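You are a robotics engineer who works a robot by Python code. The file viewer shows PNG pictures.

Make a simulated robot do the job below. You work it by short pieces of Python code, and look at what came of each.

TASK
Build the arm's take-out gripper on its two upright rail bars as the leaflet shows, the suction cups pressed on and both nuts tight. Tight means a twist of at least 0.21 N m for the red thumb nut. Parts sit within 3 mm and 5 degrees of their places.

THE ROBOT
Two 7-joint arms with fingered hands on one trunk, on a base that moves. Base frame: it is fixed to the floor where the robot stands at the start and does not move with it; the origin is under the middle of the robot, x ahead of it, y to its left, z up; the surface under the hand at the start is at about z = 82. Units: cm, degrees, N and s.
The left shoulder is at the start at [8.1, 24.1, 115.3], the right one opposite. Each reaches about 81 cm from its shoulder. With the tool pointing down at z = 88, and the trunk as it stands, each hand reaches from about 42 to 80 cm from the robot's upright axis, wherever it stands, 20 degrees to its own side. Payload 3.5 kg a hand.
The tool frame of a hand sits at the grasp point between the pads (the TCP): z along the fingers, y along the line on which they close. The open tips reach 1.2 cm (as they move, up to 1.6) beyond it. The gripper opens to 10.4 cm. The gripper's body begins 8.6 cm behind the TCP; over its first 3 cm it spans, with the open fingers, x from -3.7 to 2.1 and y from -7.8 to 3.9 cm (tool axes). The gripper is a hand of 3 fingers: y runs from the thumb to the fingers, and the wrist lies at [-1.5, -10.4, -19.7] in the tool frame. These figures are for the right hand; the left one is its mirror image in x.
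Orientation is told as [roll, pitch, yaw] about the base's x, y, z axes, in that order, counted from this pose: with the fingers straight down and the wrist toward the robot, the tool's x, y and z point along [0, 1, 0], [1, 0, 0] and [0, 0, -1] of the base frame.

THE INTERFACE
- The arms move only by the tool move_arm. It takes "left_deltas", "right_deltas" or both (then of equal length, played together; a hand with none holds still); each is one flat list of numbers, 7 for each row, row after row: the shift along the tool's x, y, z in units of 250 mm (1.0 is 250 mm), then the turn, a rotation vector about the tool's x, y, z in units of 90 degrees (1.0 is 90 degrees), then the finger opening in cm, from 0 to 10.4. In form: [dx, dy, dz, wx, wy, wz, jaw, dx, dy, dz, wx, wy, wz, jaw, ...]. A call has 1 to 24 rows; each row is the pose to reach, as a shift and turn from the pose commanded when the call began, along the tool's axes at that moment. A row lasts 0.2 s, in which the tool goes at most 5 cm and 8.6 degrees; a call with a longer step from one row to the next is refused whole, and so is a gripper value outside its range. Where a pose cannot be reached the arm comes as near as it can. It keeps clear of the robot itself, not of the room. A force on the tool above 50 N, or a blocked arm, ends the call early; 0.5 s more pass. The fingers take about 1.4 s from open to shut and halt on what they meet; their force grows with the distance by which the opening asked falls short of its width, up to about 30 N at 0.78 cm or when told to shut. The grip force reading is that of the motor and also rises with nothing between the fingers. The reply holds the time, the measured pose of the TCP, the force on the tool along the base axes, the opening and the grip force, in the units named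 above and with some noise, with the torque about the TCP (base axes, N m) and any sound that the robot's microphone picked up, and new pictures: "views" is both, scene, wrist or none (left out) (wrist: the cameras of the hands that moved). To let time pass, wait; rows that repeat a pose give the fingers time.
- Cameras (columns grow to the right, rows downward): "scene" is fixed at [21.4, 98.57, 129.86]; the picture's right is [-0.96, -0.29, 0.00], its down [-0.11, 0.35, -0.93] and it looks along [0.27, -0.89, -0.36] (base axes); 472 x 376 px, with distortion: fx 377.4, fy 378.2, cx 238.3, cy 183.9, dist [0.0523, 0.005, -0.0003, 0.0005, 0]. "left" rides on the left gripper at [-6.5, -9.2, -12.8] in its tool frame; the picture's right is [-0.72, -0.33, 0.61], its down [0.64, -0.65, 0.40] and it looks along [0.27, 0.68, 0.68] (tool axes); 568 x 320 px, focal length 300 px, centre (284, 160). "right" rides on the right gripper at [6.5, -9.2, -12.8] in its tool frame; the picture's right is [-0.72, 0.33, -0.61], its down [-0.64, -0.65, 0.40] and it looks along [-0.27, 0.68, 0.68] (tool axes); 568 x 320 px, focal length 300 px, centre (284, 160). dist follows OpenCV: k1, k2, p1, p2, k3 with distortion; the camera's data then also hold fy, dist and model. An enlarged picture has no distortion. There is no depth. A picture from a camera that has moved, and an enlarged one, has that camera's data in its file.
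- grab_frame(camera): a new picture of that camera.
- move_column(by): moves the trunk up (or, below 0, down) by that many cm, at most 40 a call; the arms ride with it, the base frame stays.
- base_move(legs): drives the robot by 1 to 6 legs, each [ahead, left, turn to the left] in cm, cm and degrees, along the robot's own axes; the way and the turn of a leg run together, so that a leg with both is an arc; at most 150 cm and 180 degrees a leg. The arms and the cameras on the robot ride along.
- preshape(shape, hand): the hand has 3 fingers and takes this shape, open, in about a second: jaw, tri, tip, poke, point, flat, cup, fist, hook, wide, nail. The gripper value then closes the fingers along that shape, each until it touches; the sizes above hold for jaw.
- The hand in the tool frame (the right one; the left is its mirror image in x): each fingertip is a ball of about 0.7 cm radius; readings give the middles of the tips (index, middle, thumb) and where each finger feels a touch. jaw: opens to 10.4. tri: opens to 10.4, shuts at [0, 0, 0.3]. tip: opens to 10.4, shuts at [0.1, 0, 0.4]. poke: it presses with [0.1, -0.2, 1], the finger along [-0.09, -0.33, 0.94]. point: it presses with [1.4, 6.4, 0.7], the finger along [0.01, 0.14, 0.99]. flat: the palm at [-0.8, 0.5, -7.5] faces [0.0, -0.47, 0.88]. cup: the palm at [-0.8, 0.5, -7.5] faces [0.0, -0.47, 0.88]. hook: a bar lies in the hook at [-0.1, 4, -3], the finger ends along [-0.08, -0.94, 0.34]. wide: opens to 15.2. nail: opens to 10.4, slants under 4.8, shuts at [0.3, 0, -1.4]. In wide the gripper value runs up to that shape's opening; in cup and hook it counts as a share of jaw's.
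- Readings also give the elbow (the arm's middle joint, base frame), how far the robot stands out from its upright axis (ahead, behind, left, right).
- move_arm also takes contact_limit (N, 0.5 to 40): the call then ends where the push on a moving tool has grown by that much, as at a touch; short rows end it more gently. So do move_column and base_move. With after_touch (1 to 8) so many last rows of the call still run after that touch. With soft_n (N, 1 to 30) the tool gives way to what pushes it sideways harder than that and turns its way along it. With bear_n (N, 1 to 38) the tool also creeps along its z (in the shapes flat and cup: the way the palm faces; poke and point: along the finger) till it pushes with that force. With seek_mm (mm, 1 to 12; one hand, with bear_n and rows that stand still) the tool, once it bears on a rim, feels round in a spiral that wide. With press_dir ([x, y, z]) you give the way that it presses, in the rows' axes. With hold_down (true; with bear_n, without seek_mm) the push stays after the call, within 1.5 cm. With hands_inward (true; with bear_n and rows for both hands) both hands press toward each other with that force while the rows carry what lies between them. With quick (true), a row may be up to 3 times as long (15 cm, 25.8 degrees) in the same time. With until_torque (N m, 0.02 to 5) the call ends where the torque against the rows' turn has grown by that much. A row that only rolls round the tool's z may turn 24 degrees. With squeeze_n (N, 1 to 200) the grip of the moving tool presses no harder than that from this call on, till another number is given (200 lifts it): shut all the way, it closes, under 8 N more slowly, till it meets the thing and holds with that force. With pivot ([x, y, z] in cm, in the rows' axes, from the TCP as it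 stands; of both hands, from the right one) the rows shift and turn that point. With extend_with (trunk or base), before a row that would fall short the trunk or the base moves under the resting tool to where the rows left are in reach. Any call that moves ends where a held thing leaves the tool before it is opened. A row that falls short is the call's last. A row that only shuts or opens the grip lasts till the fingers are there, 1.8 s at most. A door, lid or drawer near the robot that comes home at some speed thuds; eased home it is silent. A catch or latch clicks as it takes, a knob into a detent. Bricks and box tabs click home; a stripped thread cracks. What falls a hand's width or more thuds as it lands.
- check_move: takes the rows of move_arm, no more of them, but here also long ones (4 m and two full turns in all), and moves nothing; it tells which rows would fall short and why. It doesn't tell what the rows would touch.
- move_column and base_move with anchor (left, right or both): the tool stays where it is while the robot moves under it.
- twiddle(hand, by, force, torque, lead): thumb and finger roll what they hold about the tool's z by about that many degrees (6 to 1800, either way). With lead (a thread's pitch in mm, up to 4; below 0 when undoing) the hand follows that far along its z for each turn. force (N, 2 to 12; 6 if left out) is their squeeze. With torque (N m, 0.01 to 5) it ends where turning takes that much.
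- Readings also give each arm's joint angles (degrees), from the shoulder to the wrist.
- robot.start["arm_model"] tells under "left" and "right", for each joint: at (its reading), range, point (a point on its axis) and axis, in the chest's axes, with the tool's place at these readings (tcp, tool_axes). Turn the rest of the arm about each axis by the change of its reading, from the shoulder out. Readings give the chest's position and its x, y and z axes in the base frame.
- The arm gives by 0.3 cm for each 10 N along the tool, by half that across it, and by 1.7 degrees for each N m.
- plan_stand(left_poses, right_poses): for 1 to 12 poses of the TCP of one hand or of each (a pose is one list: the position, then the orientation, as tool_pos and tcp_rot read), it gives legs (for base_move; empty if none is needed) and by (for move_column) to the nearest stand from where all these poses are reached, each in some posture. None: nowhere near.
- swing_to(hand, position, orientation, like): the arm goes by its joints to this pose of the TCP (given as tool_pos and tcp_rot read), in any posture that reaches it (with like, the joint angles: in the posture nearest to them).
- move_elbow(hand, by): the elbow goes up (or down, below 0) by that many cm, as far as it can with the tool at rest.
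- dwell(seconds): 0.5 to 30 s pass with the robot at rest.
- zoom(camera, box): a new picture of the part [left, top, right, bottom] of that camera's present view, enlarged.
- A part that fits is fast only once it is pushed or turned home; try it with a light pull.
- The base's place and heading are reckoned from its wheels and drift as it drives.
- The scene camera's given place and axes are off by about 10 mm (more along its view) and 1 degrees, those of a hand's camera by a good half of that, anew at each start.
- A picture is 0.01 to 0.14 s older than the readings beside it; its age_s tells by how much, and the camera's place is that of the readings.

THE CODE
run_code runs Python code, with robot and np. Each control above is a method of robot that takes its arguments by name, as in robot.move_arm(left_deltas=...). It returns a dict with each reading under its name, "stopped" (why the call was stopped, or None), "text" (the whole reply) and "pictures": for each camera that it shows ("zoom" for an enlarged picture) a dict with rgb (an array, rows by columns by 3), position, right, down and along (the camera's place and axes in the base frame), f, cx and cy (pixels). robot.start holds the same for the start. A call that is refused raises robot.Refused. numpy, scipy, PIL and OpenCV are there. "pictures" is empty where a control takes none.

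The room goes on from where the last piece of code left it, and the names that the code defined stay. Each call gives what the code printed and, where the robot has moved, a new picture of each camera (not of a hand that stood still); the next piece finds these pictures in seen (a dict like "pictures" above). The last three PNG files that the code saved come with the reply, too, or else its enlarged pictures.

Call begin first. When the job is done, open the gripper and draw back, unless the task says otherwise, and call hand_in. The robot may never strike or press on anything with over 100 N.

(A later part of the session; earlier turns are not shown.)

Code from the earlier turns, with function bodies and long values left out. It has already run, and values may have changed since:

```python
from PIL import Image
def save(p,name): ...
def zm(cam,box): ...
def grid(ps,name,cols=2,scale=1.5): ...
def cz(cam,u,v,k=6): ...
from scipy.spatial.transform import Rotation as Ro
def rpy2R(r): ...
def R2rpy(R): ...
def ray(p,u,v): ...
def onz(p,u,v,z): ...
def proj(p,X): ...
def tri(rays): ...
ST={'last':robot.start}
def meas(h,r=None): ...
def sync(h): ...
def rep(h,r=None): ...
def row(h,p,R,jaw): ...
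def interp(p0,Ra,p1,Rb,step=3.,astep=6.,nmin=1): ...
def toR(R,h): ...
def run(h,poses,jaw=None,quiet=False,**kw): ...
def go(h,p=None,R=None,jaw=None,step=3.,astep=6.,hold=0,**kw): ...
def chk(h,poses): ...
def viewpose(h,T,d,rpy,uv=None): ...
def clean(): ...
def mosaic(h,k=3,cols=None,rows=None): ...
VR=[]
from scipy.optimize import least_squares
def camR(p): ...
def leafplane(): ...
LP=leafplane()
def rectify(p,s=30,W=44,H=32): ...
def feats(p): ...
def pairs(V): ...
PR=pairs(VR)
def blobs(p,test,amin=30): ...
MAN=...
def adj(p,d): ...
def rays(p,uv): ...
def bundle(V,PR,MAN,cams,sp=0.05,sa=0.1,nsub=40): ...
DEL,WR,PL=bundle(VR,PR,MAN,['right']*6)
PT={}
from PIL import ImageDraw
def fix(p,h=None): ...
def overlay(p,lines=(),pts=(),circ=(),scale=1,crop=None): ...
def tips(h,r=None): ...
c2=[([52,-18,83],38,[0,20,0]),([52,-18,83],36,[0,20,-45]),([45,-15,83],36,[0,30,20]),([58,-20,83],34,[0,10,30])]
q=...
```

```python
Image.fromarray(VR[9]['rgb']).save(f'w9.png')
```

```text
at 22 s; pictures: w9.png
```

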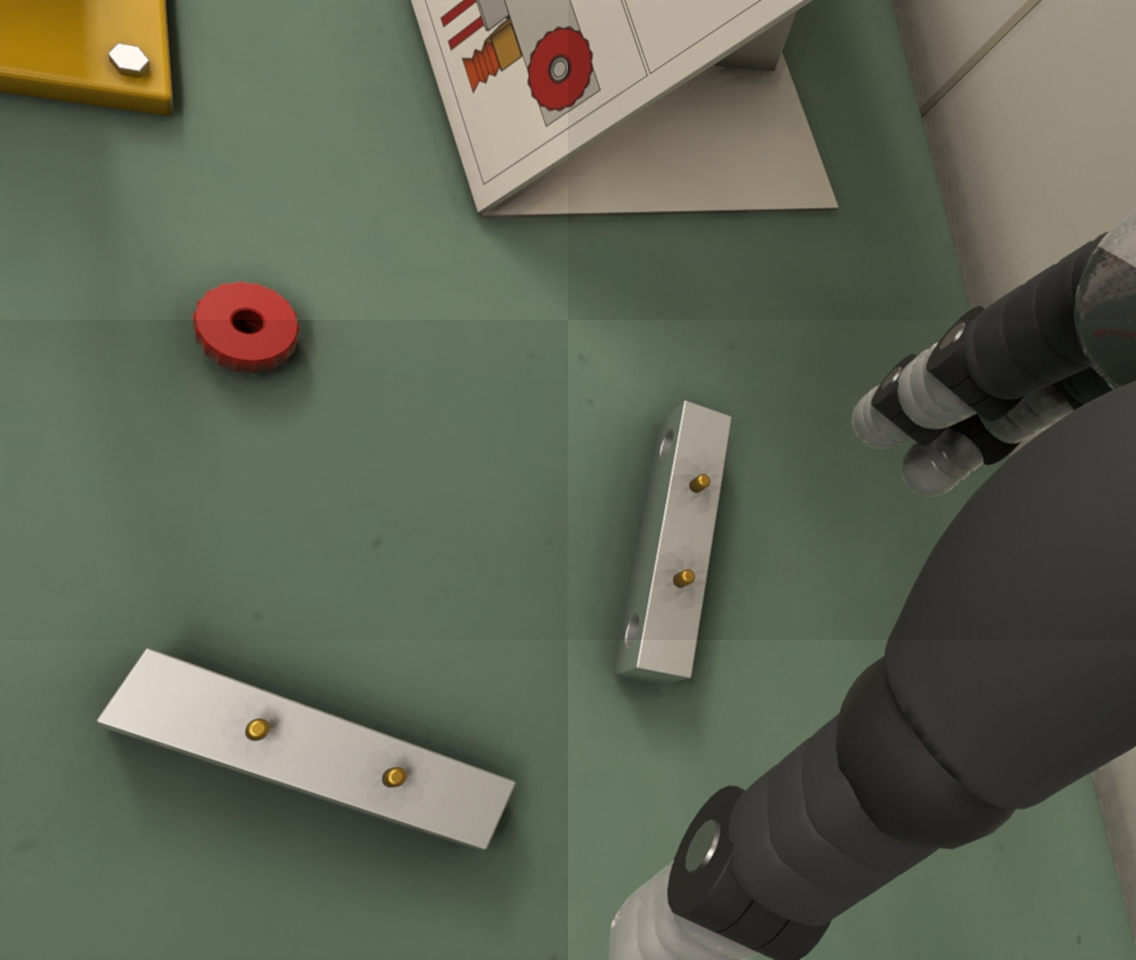

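```python
MAN['nut2'].update({6:(311.5,423.5),7:(385,358),8:(629,333),9:(247,321)})
MAN['bBR'].update({7:(148,177),8:(495.5,109),9:(128.5,58)})
MAN['bFR'].update({8:(239.5,136)})
MAN.update({
'g1a':{5:(765,238),6:(512,47.5),7:(766,248),9:(731,417)},
'g1b':{5:(753,259),6:(484.5,82),7:(724.5,253),9:(685,401.5)},
'g1c':{5:(897,351),6:(717,246),7:(791,479.5),9:(637,668)},
'g1d':{5:(906,327),6:(737,211),7:(831,469.5),9:(691.5,677.5)},
'g1n1':{6:(581,109),7:(773.5,316),9:(704,480)},
'g1n2':{6:(663,170),7:(798,398.5),9:(688,576)},
'g1h1':{6:(514.5,124),7:(724,293),9:(666,444),5:(766,286)},
'g1h2':{6:(677,236.5),7:(770.5,453),9:(632,631),5:(868.5,349)},
'g2a':{6:(600.5,547),7:(488.5,619.5),8:(628,604),9:(147.5,649)},
'g2b':{6:(641.5,581.5),7:(490.5,675),8:(612,659),9:(97.5,720.5),2:(837,951)},
'g2c':{6:(800,395.5),7:(759,641),9:(486,849),2:(1052,867)},
'g2d':{6:(767,362),7:(754,593),9:(515,783),2:(1036,822.5)},
'g2n1':{6:(683,497),7:(587.5,636),8:(710,657),9:(257.5,728.5),2:(907,899)},
'g2n2':{6:(741.5,429.5),7:(684.5,625.5),8:(800,680),9:(394.5,777),2:(985,869)},
'ka':{6:(301,798),7:(66,599.5),8:(294,461)},
'kb':{6:(262,878),8:(207,461)},
'kc':{6:(591,951.5),7:(113,959),8:(211,792.5)},
'kd':{6:(616,880),7:(206,912),8:(298.5,781)},
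'kh1':{6:(331.5,850),7:(35,661),8:(250.5,505.5),4:(588.5,908.5),5:(759.5,757.5)},
'kh2':{6:(563,906),7:(139,891.5),8:(254,741)},
'leafc':{0:(642,559),1:(592,708),2:(717,508),3:(570,596),4:(665,436),5:(596,349),6:(182,179),7:(477,161),8:(775,175),9:(480,213)},
})
PR=pairs(VR)
DEL,WR,PL=bundle(VR,PR,MAN,['right']*10)
for k,o in MAN.items():
    PT[k],e=tri([ray(WR[i],*uv) for i,uv in o.items()]);print(k,PT[k],max(e))
def dd(a,b): return round(float(np.linalg.norm(PT[a]-PT[b])),3)
for a,b in [('railL','railR'),('g1a','g1b'),('g1a','g1d'),('g1n1','g1n2'),('g1h1','g1h2'),('g2a','g2b'),('g2a','g2d'),('g2n1','g2n2'),('ka','kb'),('ka','kd'),('kh1','kh2')]: print(a,b,dd(a,b))
```

```text
rms 5.639502041662955 mount [ 0.3   0.73  0.22  0.33  0.05 -0.31] sd [0.08 0.04 0.11 0.08 0.07 0.09]
[[ 0.02 -0.02  0.02  0.03 -0.03 -0.01]
 [ 0.02  0.03  0.01 -0.01 -0.05 -0.02]
 [ 0.06  0.02 -0.1  -0.05 -0.14  0.03]
 [-0.   -0.06  0.1   0.05  0.08  0.05]
 [-0.02  0.01 -0.07 -0.03  0.01 -0.14]
 [-0.01  0.01  0.05 -0.02  0.02  0.04]
 [-0.01 -0.01  0.04 -0.05  0.    0.06]
 [-0.02  0.04 -0.08  0.01 -0.   -0.02]
 [-0.04 -0.04  0.01  0.05  0.   -0.04]
 [ 0.01  0.    0.    0.04  0.1   0.01]]
railL [ 51.82   6.72 101.97] 0.03
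railR [ 49.86  -1.02 101.96] 0.03
bFL [48.03  9.66 83.55] 0.03
bFR [45.13 -1.75 83.56] 0.02
bBL [56.55  7.5  83.54] 0.03
bBR [53.63 -3.92 83.53] 0.03
nut2 [ 53.89 -13.83  83.52] 0.03
g1a [ 69.26 -21.99  84.49] 0.06
g1b [ 67.68 -20.77  84.34] 0.18
g1c [ 61.15 -29.87  84.47] 0.07
g1d [ 62.85 -31.08  84.56] 0.04
g1n1 [ 66.25 -24.27  85.55] 0.03
g1n2 [ 64.02 -27.54  85.41] 0.04
g1h1 [ 66.6  -22.    83.19] 0.03
g1h2 [ 61.95 -28.54  83.28] 0.06
g2a [ 48.28 -23.37  84.38] 0.07
g2b [ 46.72 -24.81  84.61] 0.05
g2c [ 54.22 -32.96  84.55] 0.03
g2d [ 55.74 -31.51  84.64] 0.01
g2n1 [ 49.89 -26.69  85.37] 0.03
g2n2 [ 52.57 -29.61  85.36] 0.03
ka [ 41.12 -12.82  84.83] 0.02
kb [ 38.93 -11.63  85.  ] 0.01
kc [ 33.72 -21.33  85.11] 0.02
kd [ 35.83 -22.55  84.78] 0.01
kh1 [ 39.28 -13.55  84.96] 0.02
kh2 [ 35.49 -20.56  84.96] 0.01
leafc [ 63.35 -10.37  82.54] 0.09
railL railR 7.98
g1a g1b 2.005
g1a g1d 11.125
g1n1 g1n2 3.959
g1h1 g1h2 8.028
g2a g2b 2.14
g2a g2d 11.044
g2n1 g2n2 3.966
ka kb 2.493
ka kd 11.073
kh1 kh2 7.965
at 22 s; pictures: none, as the robot has not moved
```

```python
c3=[([58,14,88],42,[0,0,0]),([58,14,88],42,[0,0,-40]),([56,14,86],42,[-15,20,0]),([56,14,86],42,[0,20,30]),([54,26,84],36,[0,20,0]),([52,32,84],36,[0,10,-30]),([52,38,84],36,[0,25,30]),([50,44,84],32,[0,15,0])]
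for T,d,rp in c3:
    p,R=viewpose('left',T,d,rp)
    print(rp,p,chk('left',[(p,R)]).split('\n')[0])
```

```text
[0, 0, 0] [ 46.56  22.64 111.72] every row is in reach
[0, 0, -40] [ 54.79  27.97 111.72] every row is in reach
[-15, 20, 0] [ 52.32  28.48 109.34] every row is in reach
[0, 20, 30] [ 49.4   20.16 112.2 ] every row is in reach
[0, 20, 0] [ 52.35  34.33 104.29] every row is in reach
[0, 10, -30] [ 51.71  41.79 103.69] every row is in reach
[0, 25, 30] [ 47.94  45.28 104.36] every row is in reach
[0, 15, 0] [ 47.59  52.13 100.2 ] every row is in reach
at 22 s; pictures: scene
```

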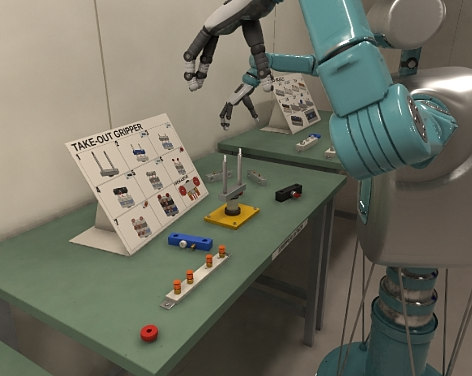

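```python
VL=[]
for i in (0,1,2,3,4,5,6,7):
    T,d,rp=c3[i]
    p,R=viewpose('left',T,d,rp)
    go('left',p,R,step=4,astep=8)
    robot.dwell(seconds=0.5)
    q=mosaic('left');VL.append(q)
for i in range(3): Image.fromarray(VL[i]['rgb']).save(f'w{i}.png')
clean()
```

```text
left pos [46.48, 22.49, 111.72] rot [0.2, 0.1, 0.1] F [0.1, 0.3, 0.1] M [0.03, -0.02, 0.0] w 10.39 gf 0.1 stop None
left pos [54.73, 27.78, 111.75] rot [-0.4, -0.1, -40.0] F [0.5, 0.3, -0.4] M [0.01, -0.01, 0.04] w 10.39 gf 0.1 stop None
left pos [52.37, 28.39, 109.38] rot [-15.2, 20.2, -0.1] F [0.3, 0.4, 0.4] M [0.0, -0.03, -0.02] w 10.39 gf 0.0 stop None
left pos [49.45, 20.11, 112.33] rot [-0.2, 20.0, 30.0] F [0.6, 0.1, 0.8] M [0.01, 0.02, 0.02] w 10.39 gf 0.0 stop None
left pos [52.35, 34.21, 104.34] rot [-0.2, 20.0, -0.1] F [-0.2, -0.2, -0.1] M [0.03, 0.0, -0.03] w 10.39 gf 0.1 stop None
left pos [51.79, 41.81, 103.72] rot [-0.1, 9.9, -30.0] F [0.3, 0.1, 0.3] M [0.0, 0.01, 0.0] w 10.39 gf 0.0 stop None
left pos [47.91, 45.12, 104.38] rot [-0.1, 24.9, 30.4] F [-0.3, 0.4, -0.1] M [-0.05, 0.03, 0.01] w 10.39 gf 0.0 stop None
left pos [47.6, 52.0, 100.14] rot [0.2, 15.0, -0.1] F [0.5, 0.5, -0.8] M [0.01, 0.01, 0.02] w 10.39 gf 0.1 stop None
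at 39 s; pictures: scene, left, w0.png, w1.png, w2.png
```

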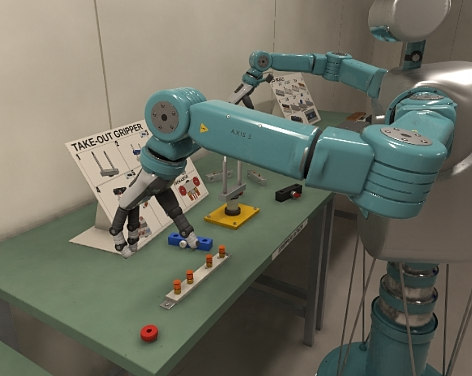

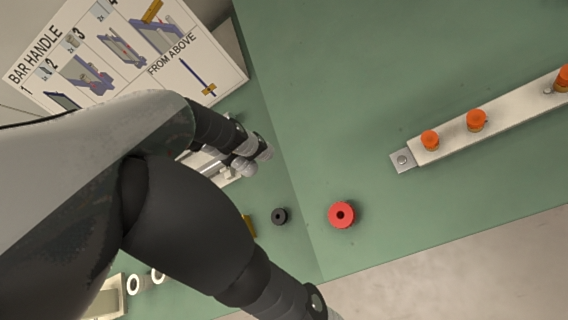

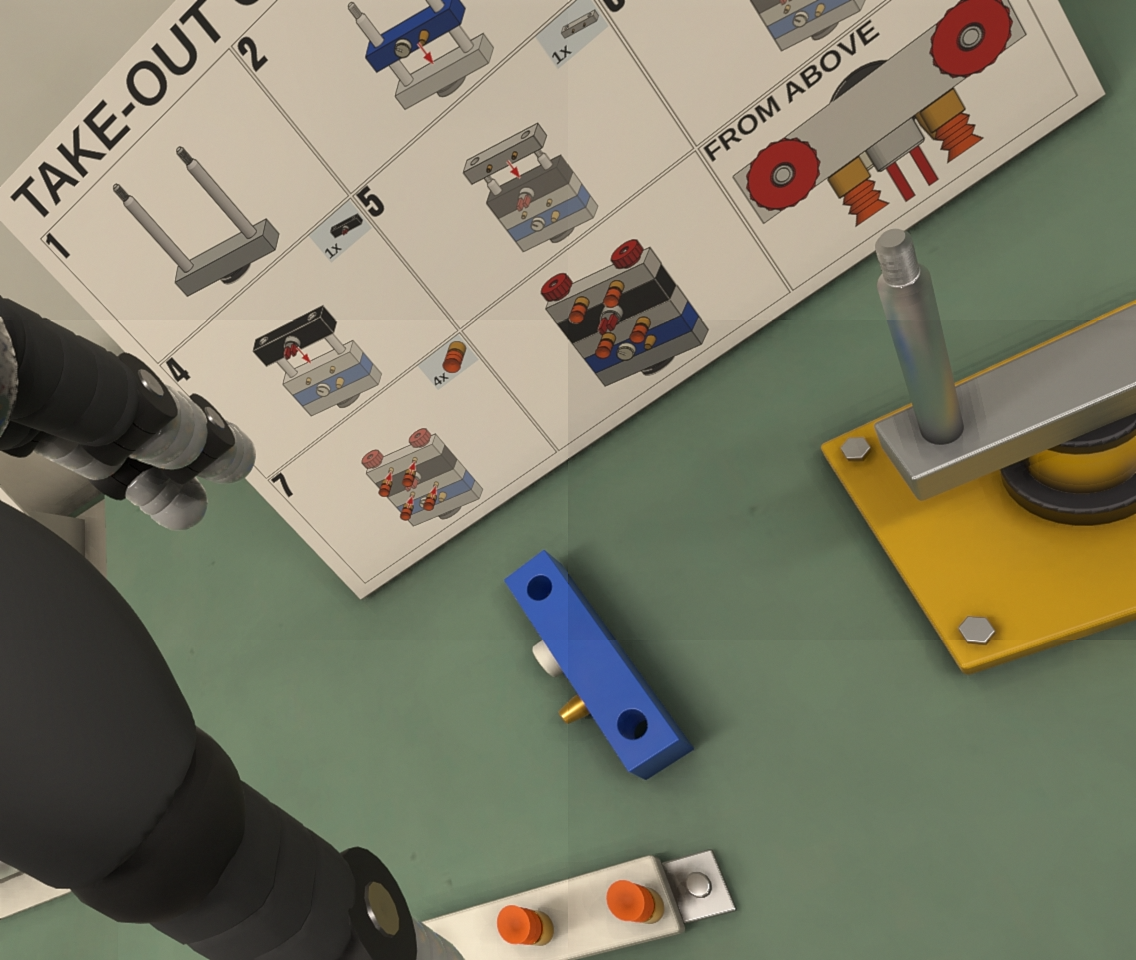

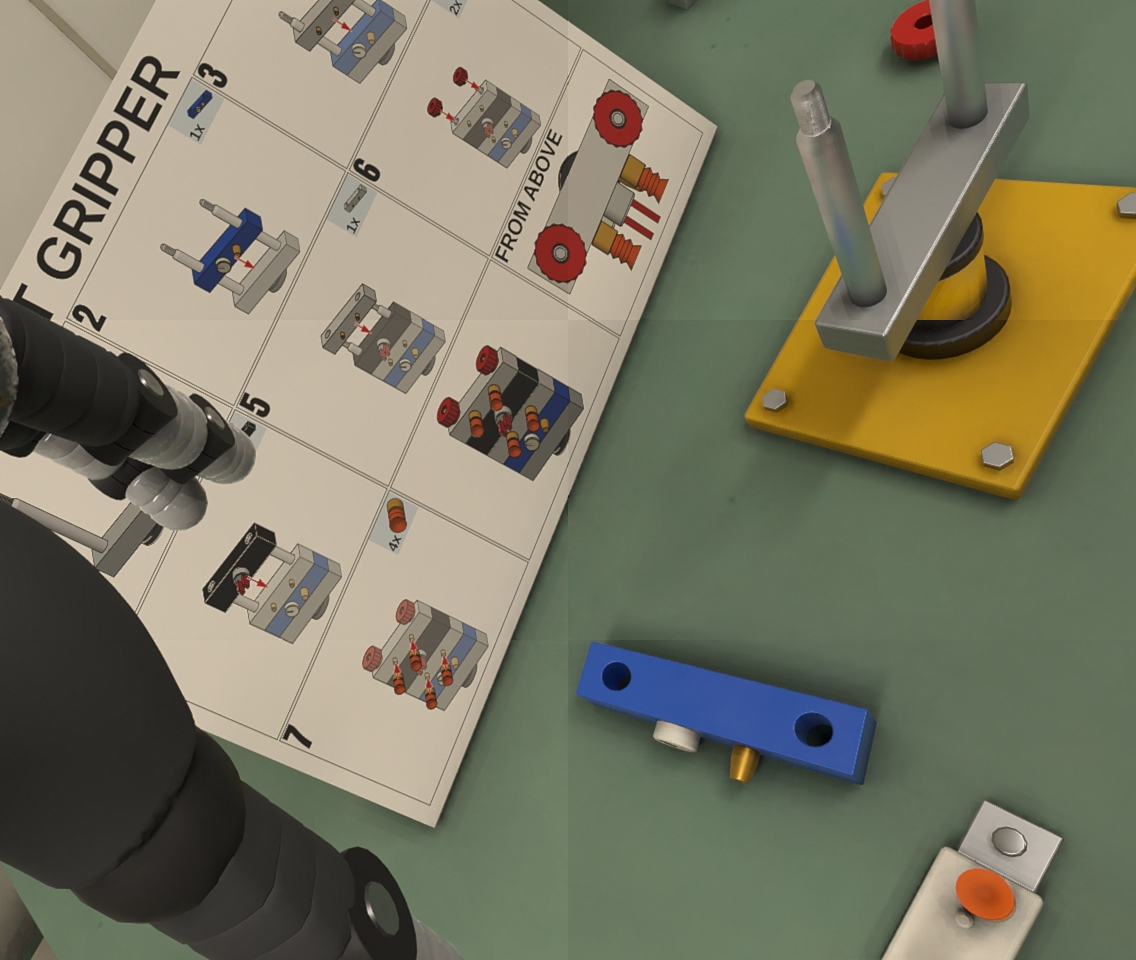

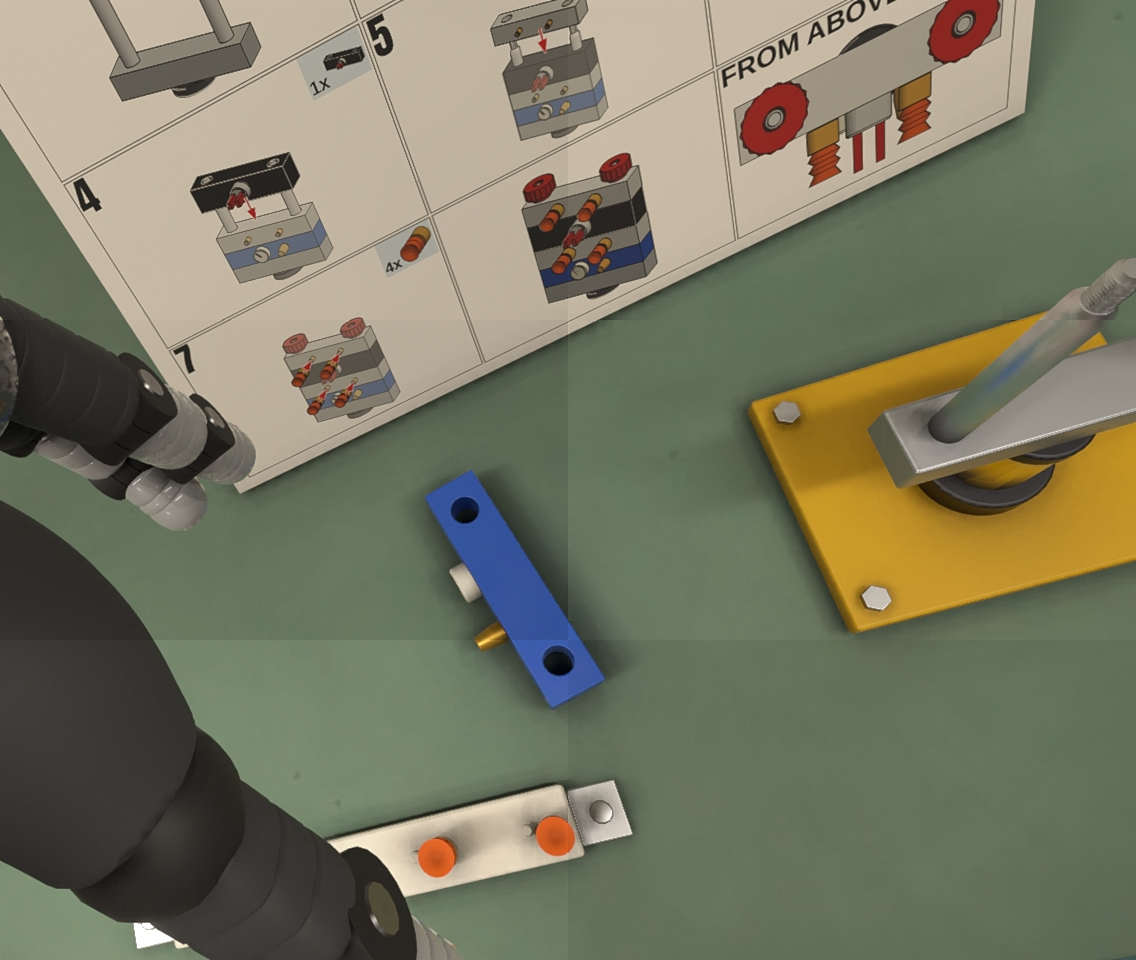

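```python
for i in range(3,6): Image.fromarray(VL[i]['rgb']).save(f'w{i}.png')
```

```text
at 39 s; pictures: w3.png, w4.png, w5.png
```

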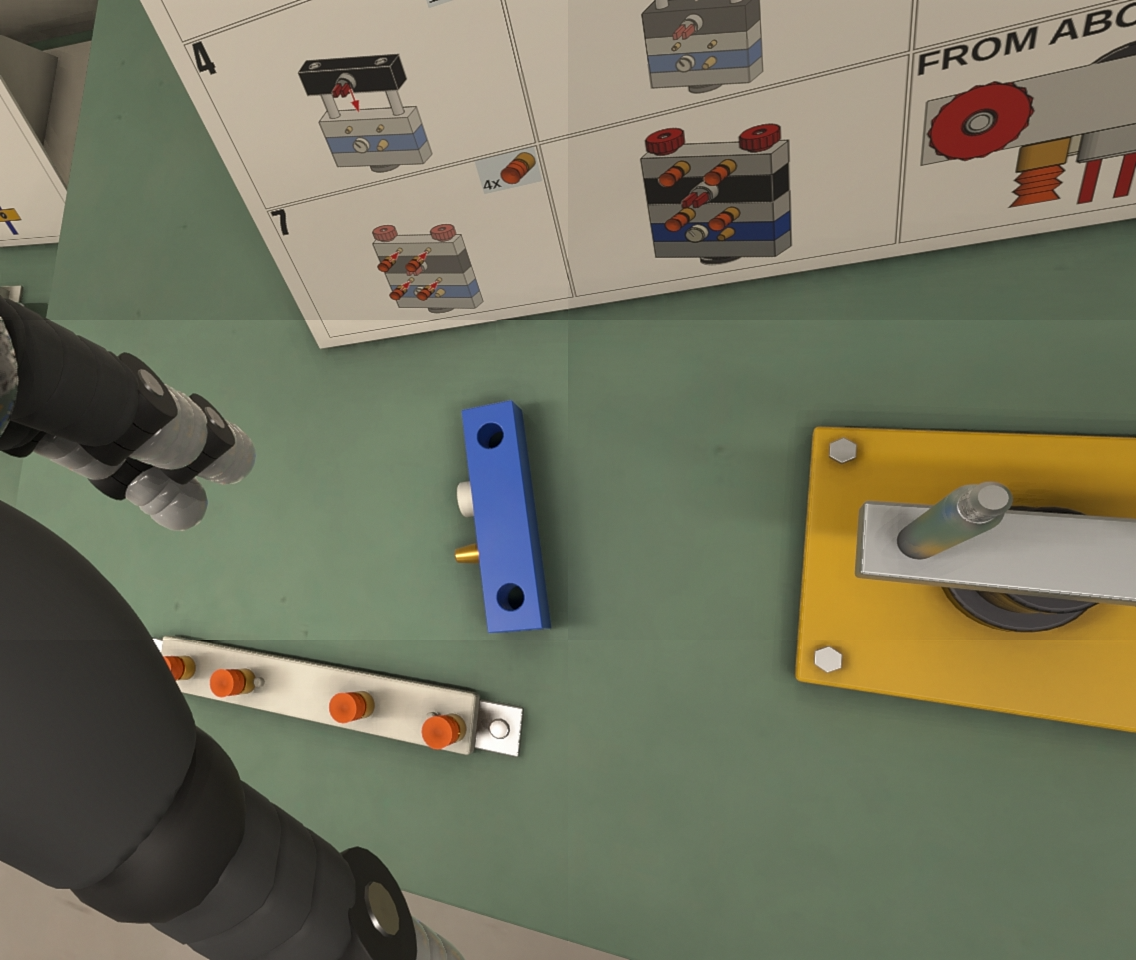

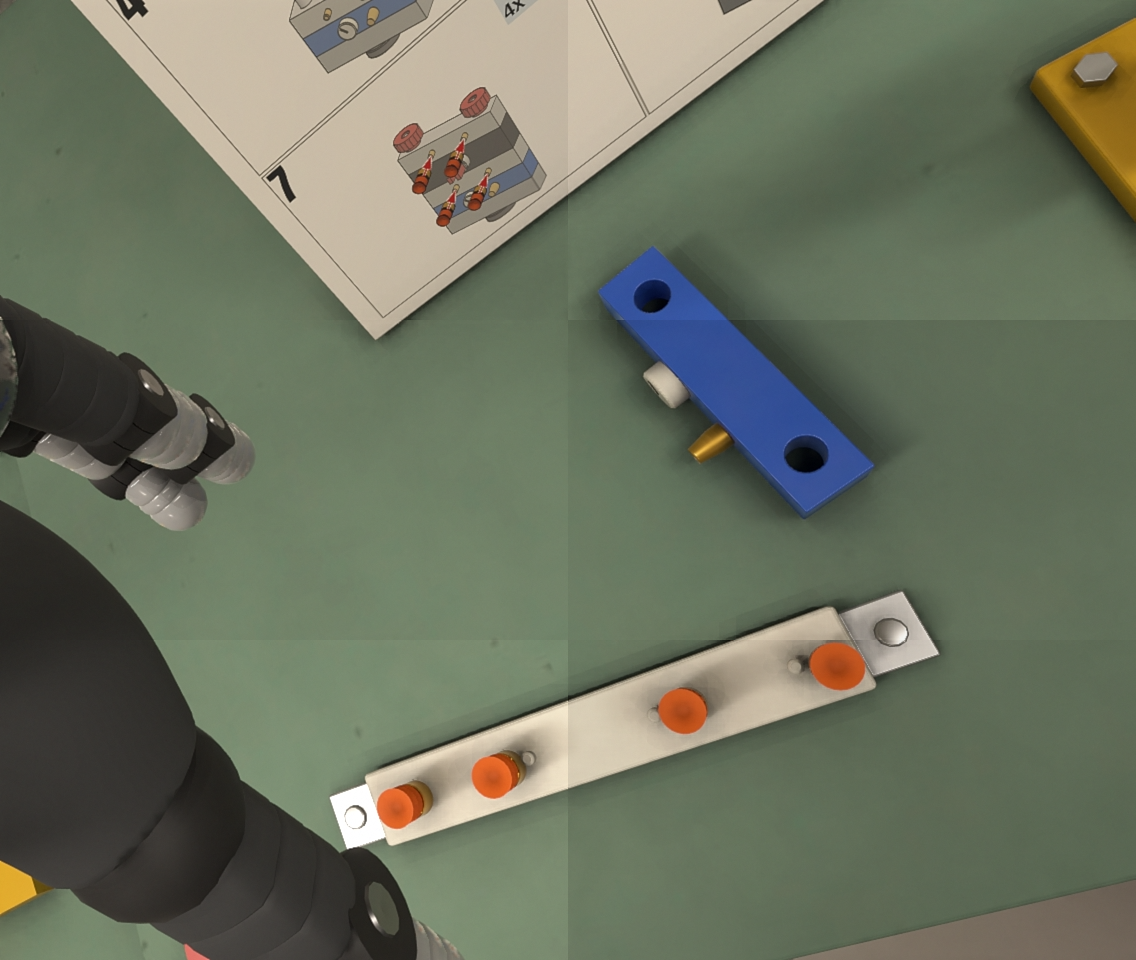

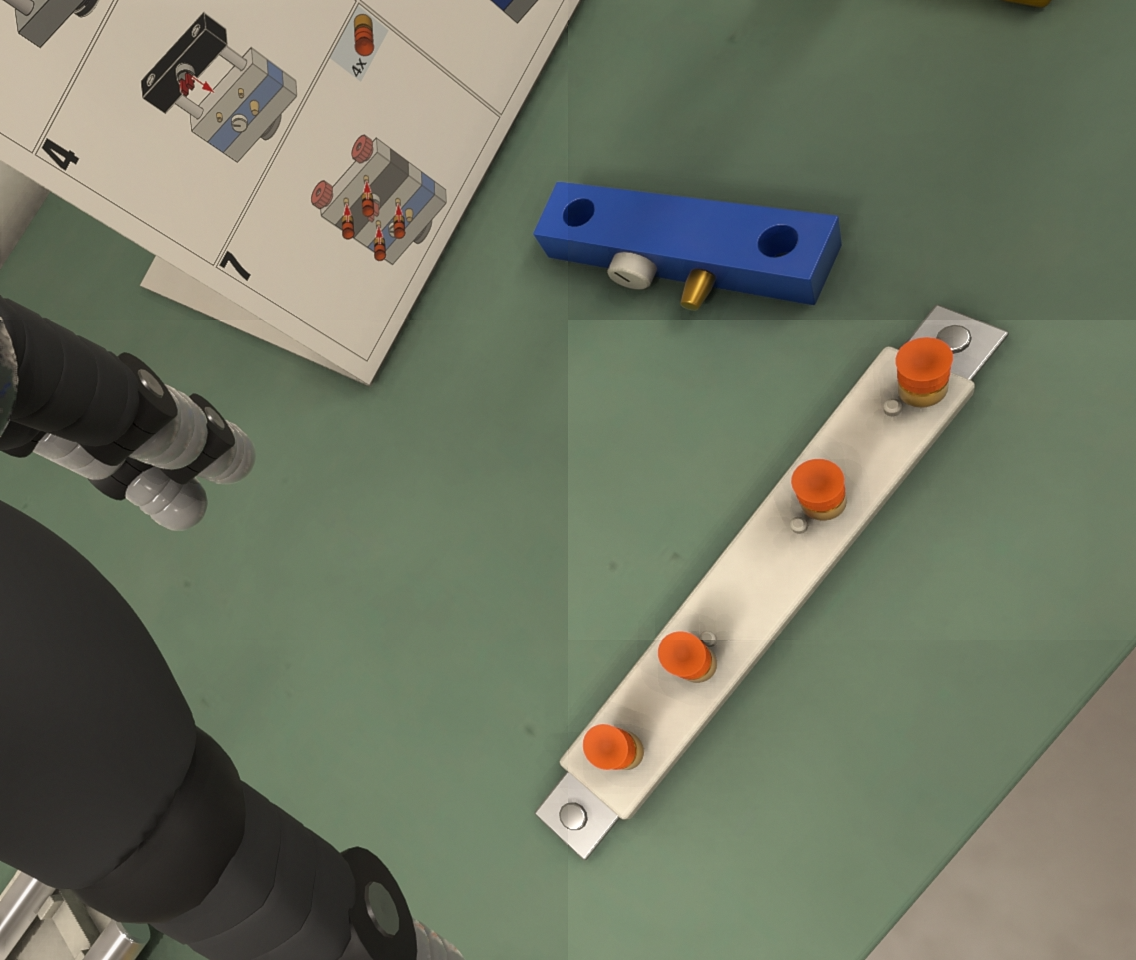

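```python
for i in range(6,8): Image.fromarray(VL[i]['rgb']).save(f'w{i}.png')
```

```text
at 39 s; pictures: w6.png, w7.png
```

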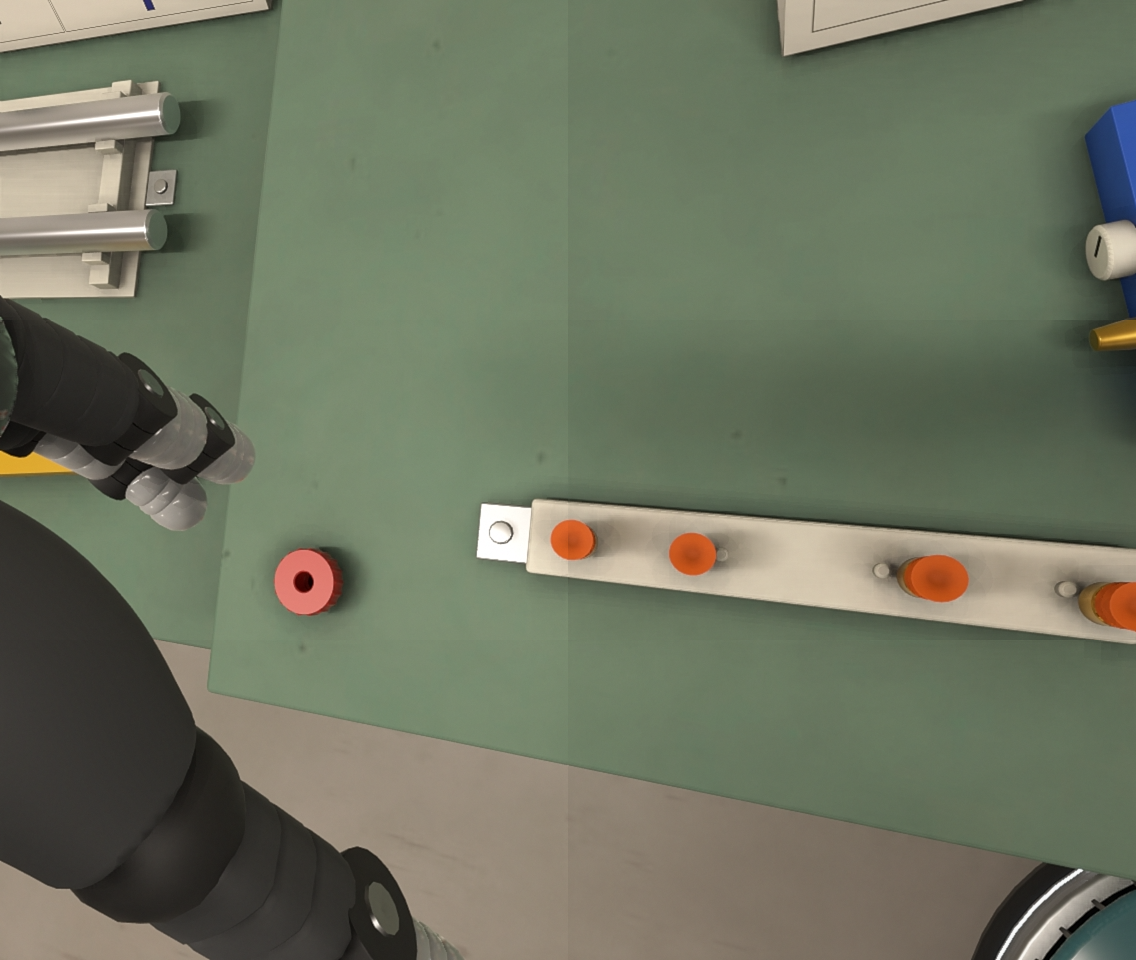

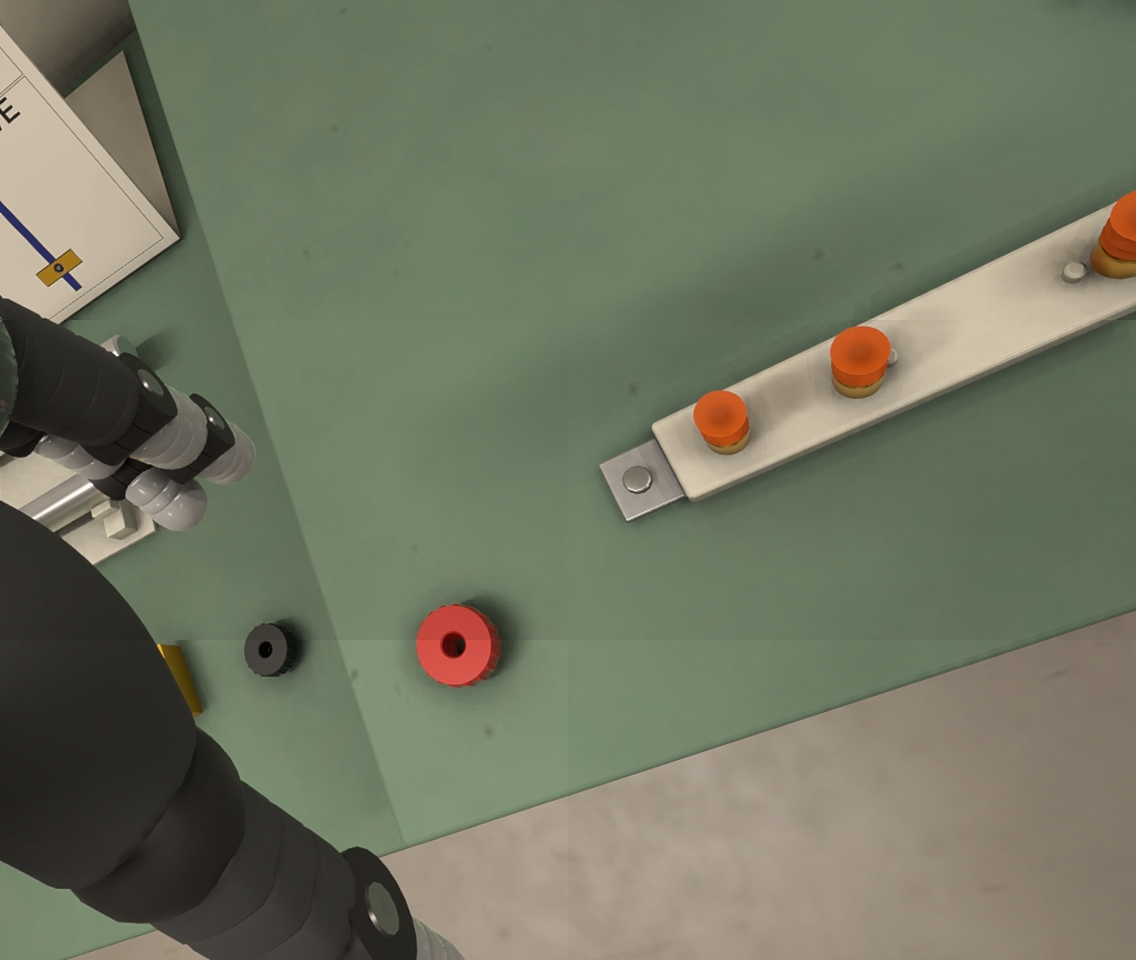

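```python
ML={'railL':{0:(892,238),1:(805.5,89.5),3:(993.5,497)},
'bFL':{0:(977,629),1:(997.5,455),2:(877,598),3:(828,659)},
'bBL':{0:(856,447.5),1:(775,399),2:(787,412),3:(843,450),4:(1095,66)},
'leafc':{0:(1105,94),1:(717,126),2:(1025,113)},
'leafd':{0:(361,598),1:(435,826),2:(240,493),3:(320,348),4:(376,339),5:(370,385),6:(784,55)},
'bh1':{0:(539.5,587.5),1:(616.5,676),2:(464.5,510),3:(490,435.5),4:(652.5,296),5:(578.5,212)},
'bh2':{0:(632.5,724),1:(813.5,729.5),2:(558.5,660.5),3:(510.5,597),4:(806.5,454),5:(778,240.5)},
'ba':{0:(505,579),1:(577.5,692),2:(426,497),3:(462.5,409),4:(599,292),5:(534.5,234)},
'bb':{0:(545,550.5),1:(593,642.5),2:(472,471),3:(513,402),4:(654,247),5:(557,182.5)},
'bc':{0:(680,735),1:(868,709),2:(604.5,679),3:(541,629),4:(873.5,465),5:(837.5,216)},
'bd':{0:(629,768),1:(854,775),2:(552,707),3:(488,632.5),4:(804,513),5:(810,278.5)},
'cup4':{0:(625,901),1:(985,894),2:(555,836),3:(439,732.5),4:(837.5,666),5:(924,358)},
'cup3':{0:(515,925),2:(436.5,858),3:(345.5,708),4:(682,711),5:(818,480),6:(940,578)},
'cup2':{3:(225,683),4:(492,777),5:(681,653),6:(692.5,554),7:(860,349)},
'cup1':{4:(397,808),5:(604,746),6:(572,540),7:(720,412)},
'rk1':{0:(699,885),1:(1009,841),2:(601,812),3:(499,729),4:(891,632)},
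'rk2':{4:(355,817),5:(573,816),6:(500,532),7:(637,479)},
'nut1':{6:(303.5,582),7:(453,644.5)},
'tabc':{6:(208,690),7:(404,846)},
}
for k,o in ML.items():
    MAN.setdefault(k,{}).update({i+10:uv for i,uv in o.items()})
MAN['bh1'].update({1:(386,132),2:(114,245)});MAN['bh2'].update({1:(206,98.5)})
VA=VR+VL
good=[0,1,2,3,4,5,10,11,12,13,14,15]
PRa=[(good[i],good[j],a,b) for i,j,a,b in pairs([VA[i] for i in good]) if len(a)>60]
print(len(PRa))
DEL,WA,PL=bundle(VA,PRa,MAN,['right']*10+['left']*8,nsub=20)
for k,o in MAN.items():
    PT[k],e=tri([ray(WA[i],*uv) for i,uv in o.items()]);print(k,PT[k],max(e))
for a,b in [('railL','railR'),('bh1','bh2'),('ba','bb'),('ba','bd')]: print(a,b,dd(a,b))
print(DEL)
```

```text
55
rms 0.45758249493963765 mount [ 0.21 -0.31 -0.21 -0.27  0.07  0.14  0.39  0.75  0.06  0.31  0.06 -0.31] sd [0.07 0.05 0.09 0.08 0.07 0.07 0.06 0.04 0.09 0.07 0.06 0.07]
[[ 0.02 -0.02  0.01  0.04 -0.01  0.03]
 [-0.01  0.01 -0.    0.01 -0.02 -0.01]
 [ 0.04  0.04 -0.13  0.01 -0.12  0.04]
 [-0.01 -0.05  0.09  0.05  0.09  0.06]
 [-0.02  0.01 -0.08 -0.03  0.02 -0.12]
 [ 0.    0.    0.05 -0.    0.05  0.07]
 [ 0.   -0.01  0.05 -0.05  0.05  0.03]
 [-0.01  0.01 -0.07 -0.05 -0.03 -0.1 ]
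 [-0.04 -0.    0.03  0.01 -0.09 -0.04]
 [ 0.03  0.    0.    0.03  0.04  0.02]
 [ 0.02  0.05  0.04 -0.03  0.02 -0.02]
 [-0.06  0.01  0.01 -0.03 -0.    0.02]
 [ 0.01 -0.03  0.02 -0.   -0.09  0.04]
 [-0.03 -0.03  0.04  0.05  0.01  0.07]
 [-0.02  0.03 -0.04 -0.07  0.01 -0.07]
 [ 0.02 -0.   -0.1  -0.   -0.05  0.01]
 [ 0.04 -0.04 -0.01  0.06  0.07 -0.03]
 [ 0.02  0.    0.01  0.02  0.03 -0.01]]
railL [ 51.78   6.7  102.08] 0.03
railR [ 49.82  -1.05 102.07] 0.02
bFL [47.99  9.65 83.62] 0.02
bFR [45.08 -1.79 83.65] 0.02
bBL [56.52  7.46 83.65] 0.05
bBR [53.59 -3.97 83.64] 0.02
nut2 [ 53.85 -13.89  83.63] 0.03
g1a [ 69.22 -22.06  84.62] 0.04
g1b [ 67.64 -20.83  84.48] 0.2
g1c [ 61.11 -29.94  84.62] 0.07
g1d [ 62.8  -31.15  84.71] 0.04
g1n1 [ 66.23 -24.34  85.66] 0.03
g1n2 [ 63.98 -27.6   85.53] 0.03
g1h1 [ 66.56 -22.06  83.33] 0.02
g1h2 [ 61.91 -28.61  83.42] 0.06
g2a [ 48.23 -23.44  84.53] 0.07
g2b [ 46.66 -24.88  84.77] 0.05
g2c [ 54.17 -33.03  84.71] 0.03
g2d [ 55.69 -31.58  84.8 ] 0.02
g2n1 [ 49.83 -26.76  85.52] 0.03
g2n2 [ 52.52 -29.69  85.51] 0.02
ka [ 41.05 -12.88  84.93] 0.02
kb [ 38.85 -11.68  85.05] 0.01
kc [ 33.63 -21.41  85.2 ] 0.02
kd [ 35.75 -22.63  84.87] 0.01
kh1 [ 39.21 -13.61  85.07] 0.02
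kh2 [ 35.41 -20.63  85.05] 0.01
leafc [ 63.31 -10.43  82.64] 0.1
leafd [67.56 31.33 82.61] 0.06
bh1 [60.03 22.01 84.31] 0.03
bh2 [52.04 22.15 84.28] 0.02
ba [61.64 23.21 84.19] 0.07
bb [61.56 20.71 84.18] 0.05
bc [50.46 20.89 84.26] 0.16
bd [50.52 23.45 84.26] 0.13
cup4 [46.12 26.15 85.58] 0.06
cup3 [47.55 30.84 85.5 ] 0.05
cup2 [49.31 37.74 85.44] 0.06
cup1 [50.38 41.65 85.52] 0.05
rk1 [45.9  24.01 82.55] 0.03
rk2 [51.23 44.78 82.4 ] 0.03
nut1 [50.3  53.46 83.35] 0.0
tabc [45.89 60.04 81.32] 0.02
railL railR 7.999
bh1 bh2 7.993
ba bb 2.506
ba bd 11.125
{'left': array([ 0.21, -0.31, -0.21, -0.27,  0.07,  0.14]), 'right': array([ 0.39,  0.75,  0.06,  0.31,  0.06, -0.31])}
at 39 s; pictures: none, as the robot has not moved
```

```python
for k,o in {'xFL':{0:(138,383),3:(228,292),4:(145,505),2:(160,452),13:(861,574)},'xBL':{3:(305,291),4:(196,455),2:(216,415),13:(865,504)},'xBR':{0:(415,597),4:(457,608),2:(414,595),11:(987,84)},'xFR':{0:(353,639),3:(280,592),4:(420,658),2:(362,640),11:(1026,84)}}.items():
    PT[k],e=tri([ray(WA[i],*uv) for i,uv in o.items()]);print(k,PT[k],max(e))
FC=(PT['railL']+PT['railR'])/2
FY=np.r_[(PT['railL']-PT['railR'])[:2],0];FY/=np.linalg.norm(FY);FX=np.cross(FY,[0,0,1]);UZ=np.array([0,0,1.])
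FYAW=np.degrees(np.arctan2(FX[1],FX[0]));print(FC,FX,FYAW)
def F(x,y,z): return np.array([FC[0],FC[1],0])+x*FX+y*FY+z*UZ
def toF(p): p=np.array(p)-np.array([FC[0],FC[1],0]);return np.array([p@FX,p@FY,p[2]])
for k in ('xFL','xBL','xBR','xFR'): print(toF(PT[k]))
def circle(c,r,n=UZ):
    n=np.array(n,float);a=np.cross(n,[0.3,0.5,0.1]);a/=np.linalg.norm(a);b=np.cross(n,a);t=np.linspace(0,2*np.pi,41)
    return c+r*(np.outer(np.cos(t),a)+np.outer(np.sin(t),b))
def raillines(zb=90.6):
    L=[]
    for y in (4,-4):
        L+=[circle(F(0,y,zb),0.6),circle(F(0,y,99.6),0.6),circle(F(0,y,100.1),0.4),circle(F(0,y,102.07),0.3)]
    return L
grid([overlay(WA[0],raillines(),crop=(100,170,500,670),scale=1.8),overlay(WA[11],raillines(),crop=(720,0,1120,500),scale=1.8)],'a.png',2,1)
```

```text
xFL [51.01  8.48 90.9 ] 0.08
xBL [53.33  7.87 90.94] 0.14
xBR [50.35 -2.82 90.84] 0.89
xFR [48.3  -2.22 90.83] 0.09
[ 50.8    2.82 102.08] [ 0.97 -0.25  0.  ] -14.20575073778514
[-1.19  5.53 90.9 ]
[ 1.22  5.52 90.94]
[ 0.95 -5.58 90.84]
[-1.18 -5.5  90.83]
at 39 s; pictures: a.png
```

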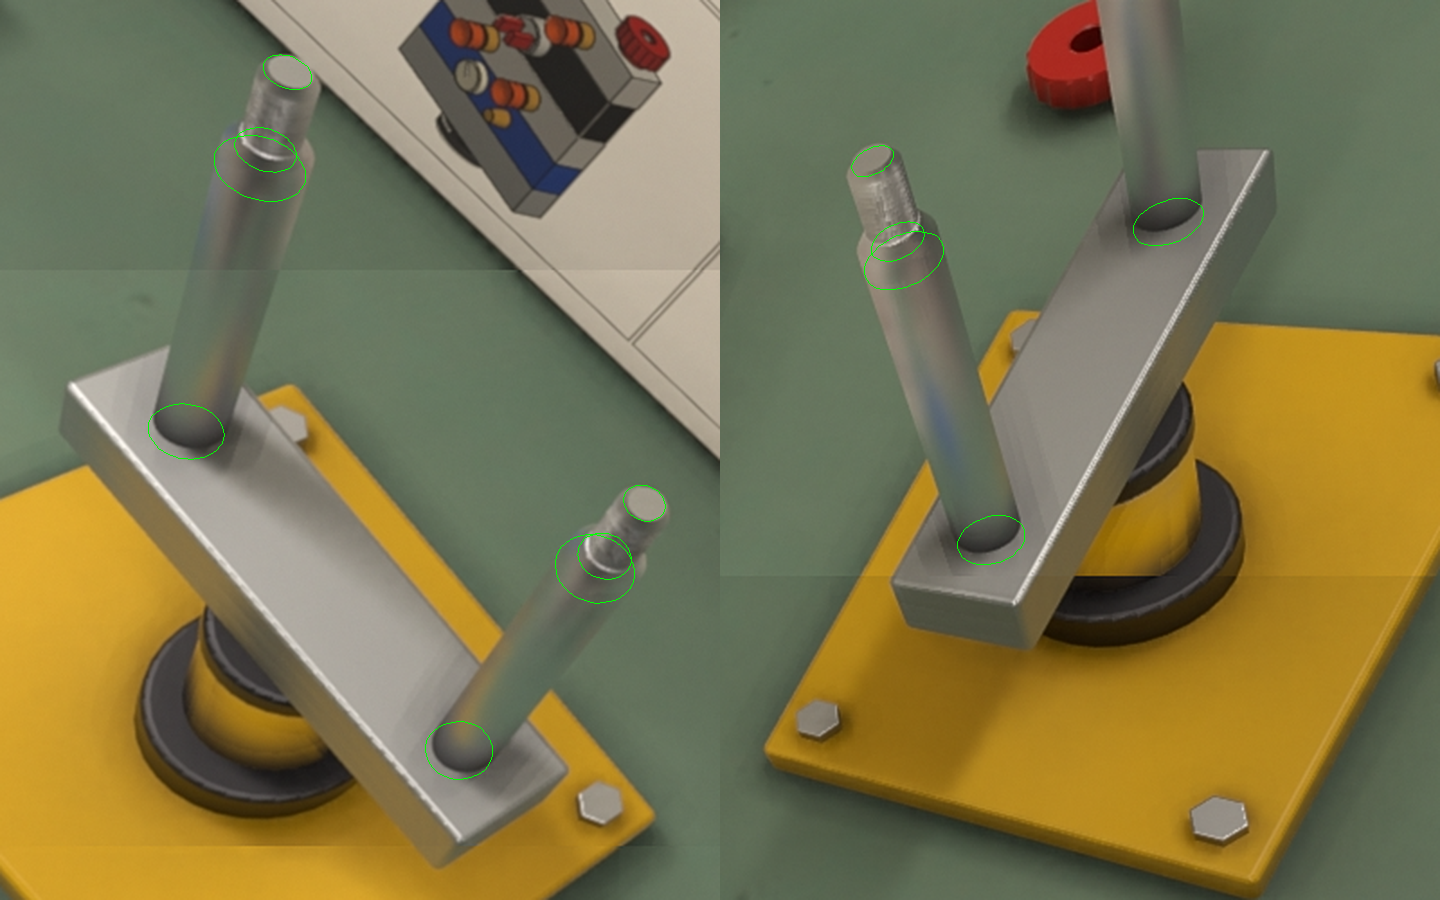

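```python
for k,o in {'gauge':{15:(627,274),14:(660,389),16:(1100,252)},'brass':{15:(690,307),14:(694,457),16:(1096,341),13:(456,556),11:(739,781)}}.items():
    PT[k],e=tri([ray(WA[i],*uv) for i,uv in o.items()]);print(k,PT[k],max(e))
BC=(PT['bh1']+PT['bh2'])/2;by=PT['bh1']-PT['bh2'];by[2]=0;by/=np.linalg.norm(by);bx=np.cross(by,UZ)
print(BC,by,bx,[( (PT[k]-BC)@bx,(PT[k]-BC)@by,(PT[k]-BC)[2]) for k in('gauge','brass')])
BYAW=np.degrees(np.arctan2(bx[1],bx[0]));print(BYAW)
g=BC-0.6*by
print(chk('left',[([g[0],g[1],100],[0,0,BYAW]),([g[0],g[1],83.6],[0,0,BYAW]),([g[0],g[1],106],[0,0,BYAW]),(F(0,-0.6,106),[0,0,FYAW]),(F(0,-0.6,92.4),[0,0,FYAW])]))
# scene zooms of the hand
ps=[cz('scene',145,205,4)]
grid(ps,'a.png',1,2)
```

```text
gauge [57.28 24.06 83.37] 0.08
brass [54.46 24.82 83.24] 0.06
[56.03 22.08 84.3 ] [ 1.   -0.02  0.  ] [-0.02 -1.    0.  ] [(np.float64(-1.9976209765565414), np.float64(1.2086746202072312), np.float64(-0.9233706091834364)), (np.float64(-2.712336916413806), np.float64(-1.6218681790458325), np.float64(-1.058395562497779))]
-90.99156810562175
every row is in reach
left fingertips at the last pose, as now bent (base frame): [[56.1, 0.1, 92.2], [56.6, 1.7, 92.1], [44.9, 3.5, 92.3]]
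at 39 s; pictures: scene, a.png
```

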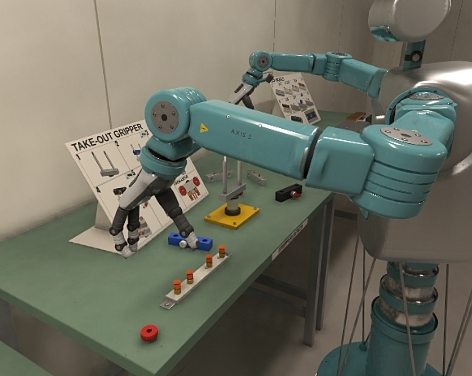

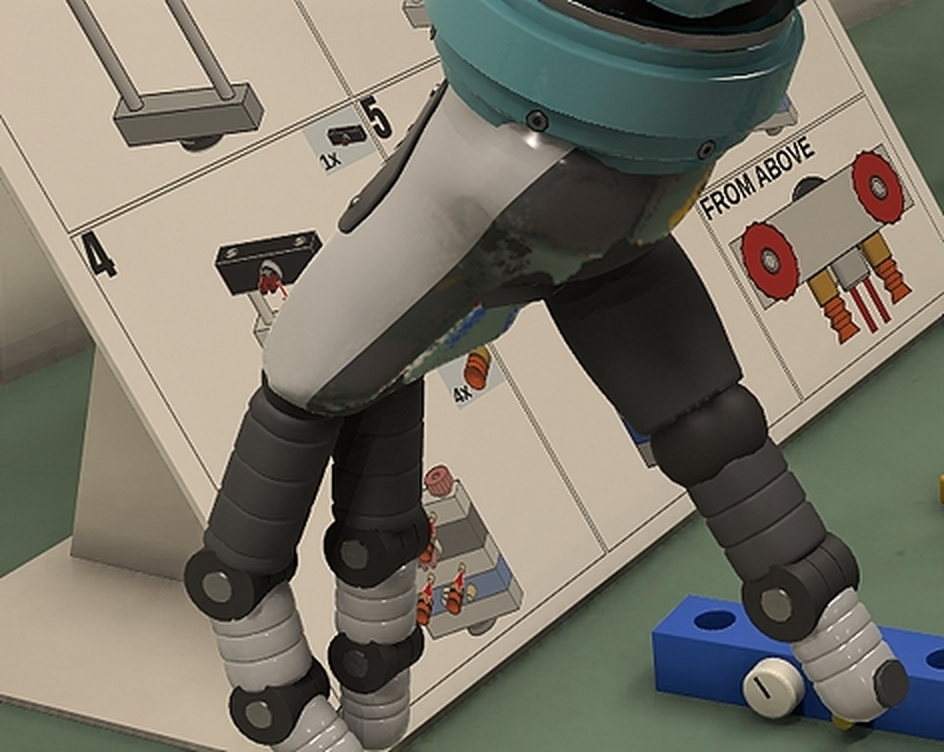

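```python
g=BC-0.47*by
go('left',[52,34,101],[0,0,-60],step=4,astep=8,jaw=6.0)
r=go('left',[g[0],g[1],92],[0,0,BYAW],step=3,astep=8,hold=2)
print(r['left_fingertips'],r['left_joint angles'])
def shot(h,X,k=4):
    p=robot.grab_frame(camera=h)['pictures'][h]
    pp=fix(p,h) if h!='scene' else p
    u,v=proj(pp,X)
    q=cz(h,u,v,k);q['cam']=h
    return fix(q,h) if h!='scene' else q
grid([shot('scene',[g[0],g[1],92],4),shot('left',BC,2)],'a.png',2,1.5)
```

```text
left pos [52.06, 33.95, 101.0] rot [-0.1, 0.0, -60.2] F [-0.5, 0.3, -0.1] M [0.03, 0.03, 0.01] w 6.03 gf 0.0 stop None
left pos [55.55, 21.88, 92.01] rot [0.0, 0.0, -90.9] F [-0.5, -0.5, -0.2] M [0.02, -0.02, 0.02] w 6.03 gf 0.0 stop None
[[-0.67, 3.67, 0.42], [1.08, 3.78, 0.37], [-0.01, -3.79, 0.29]] [85.4, 42.8, -75.6, 71.2, 112.8, -75.8, -67.8]
at 43 s; pictures: scene, left, a.png
```

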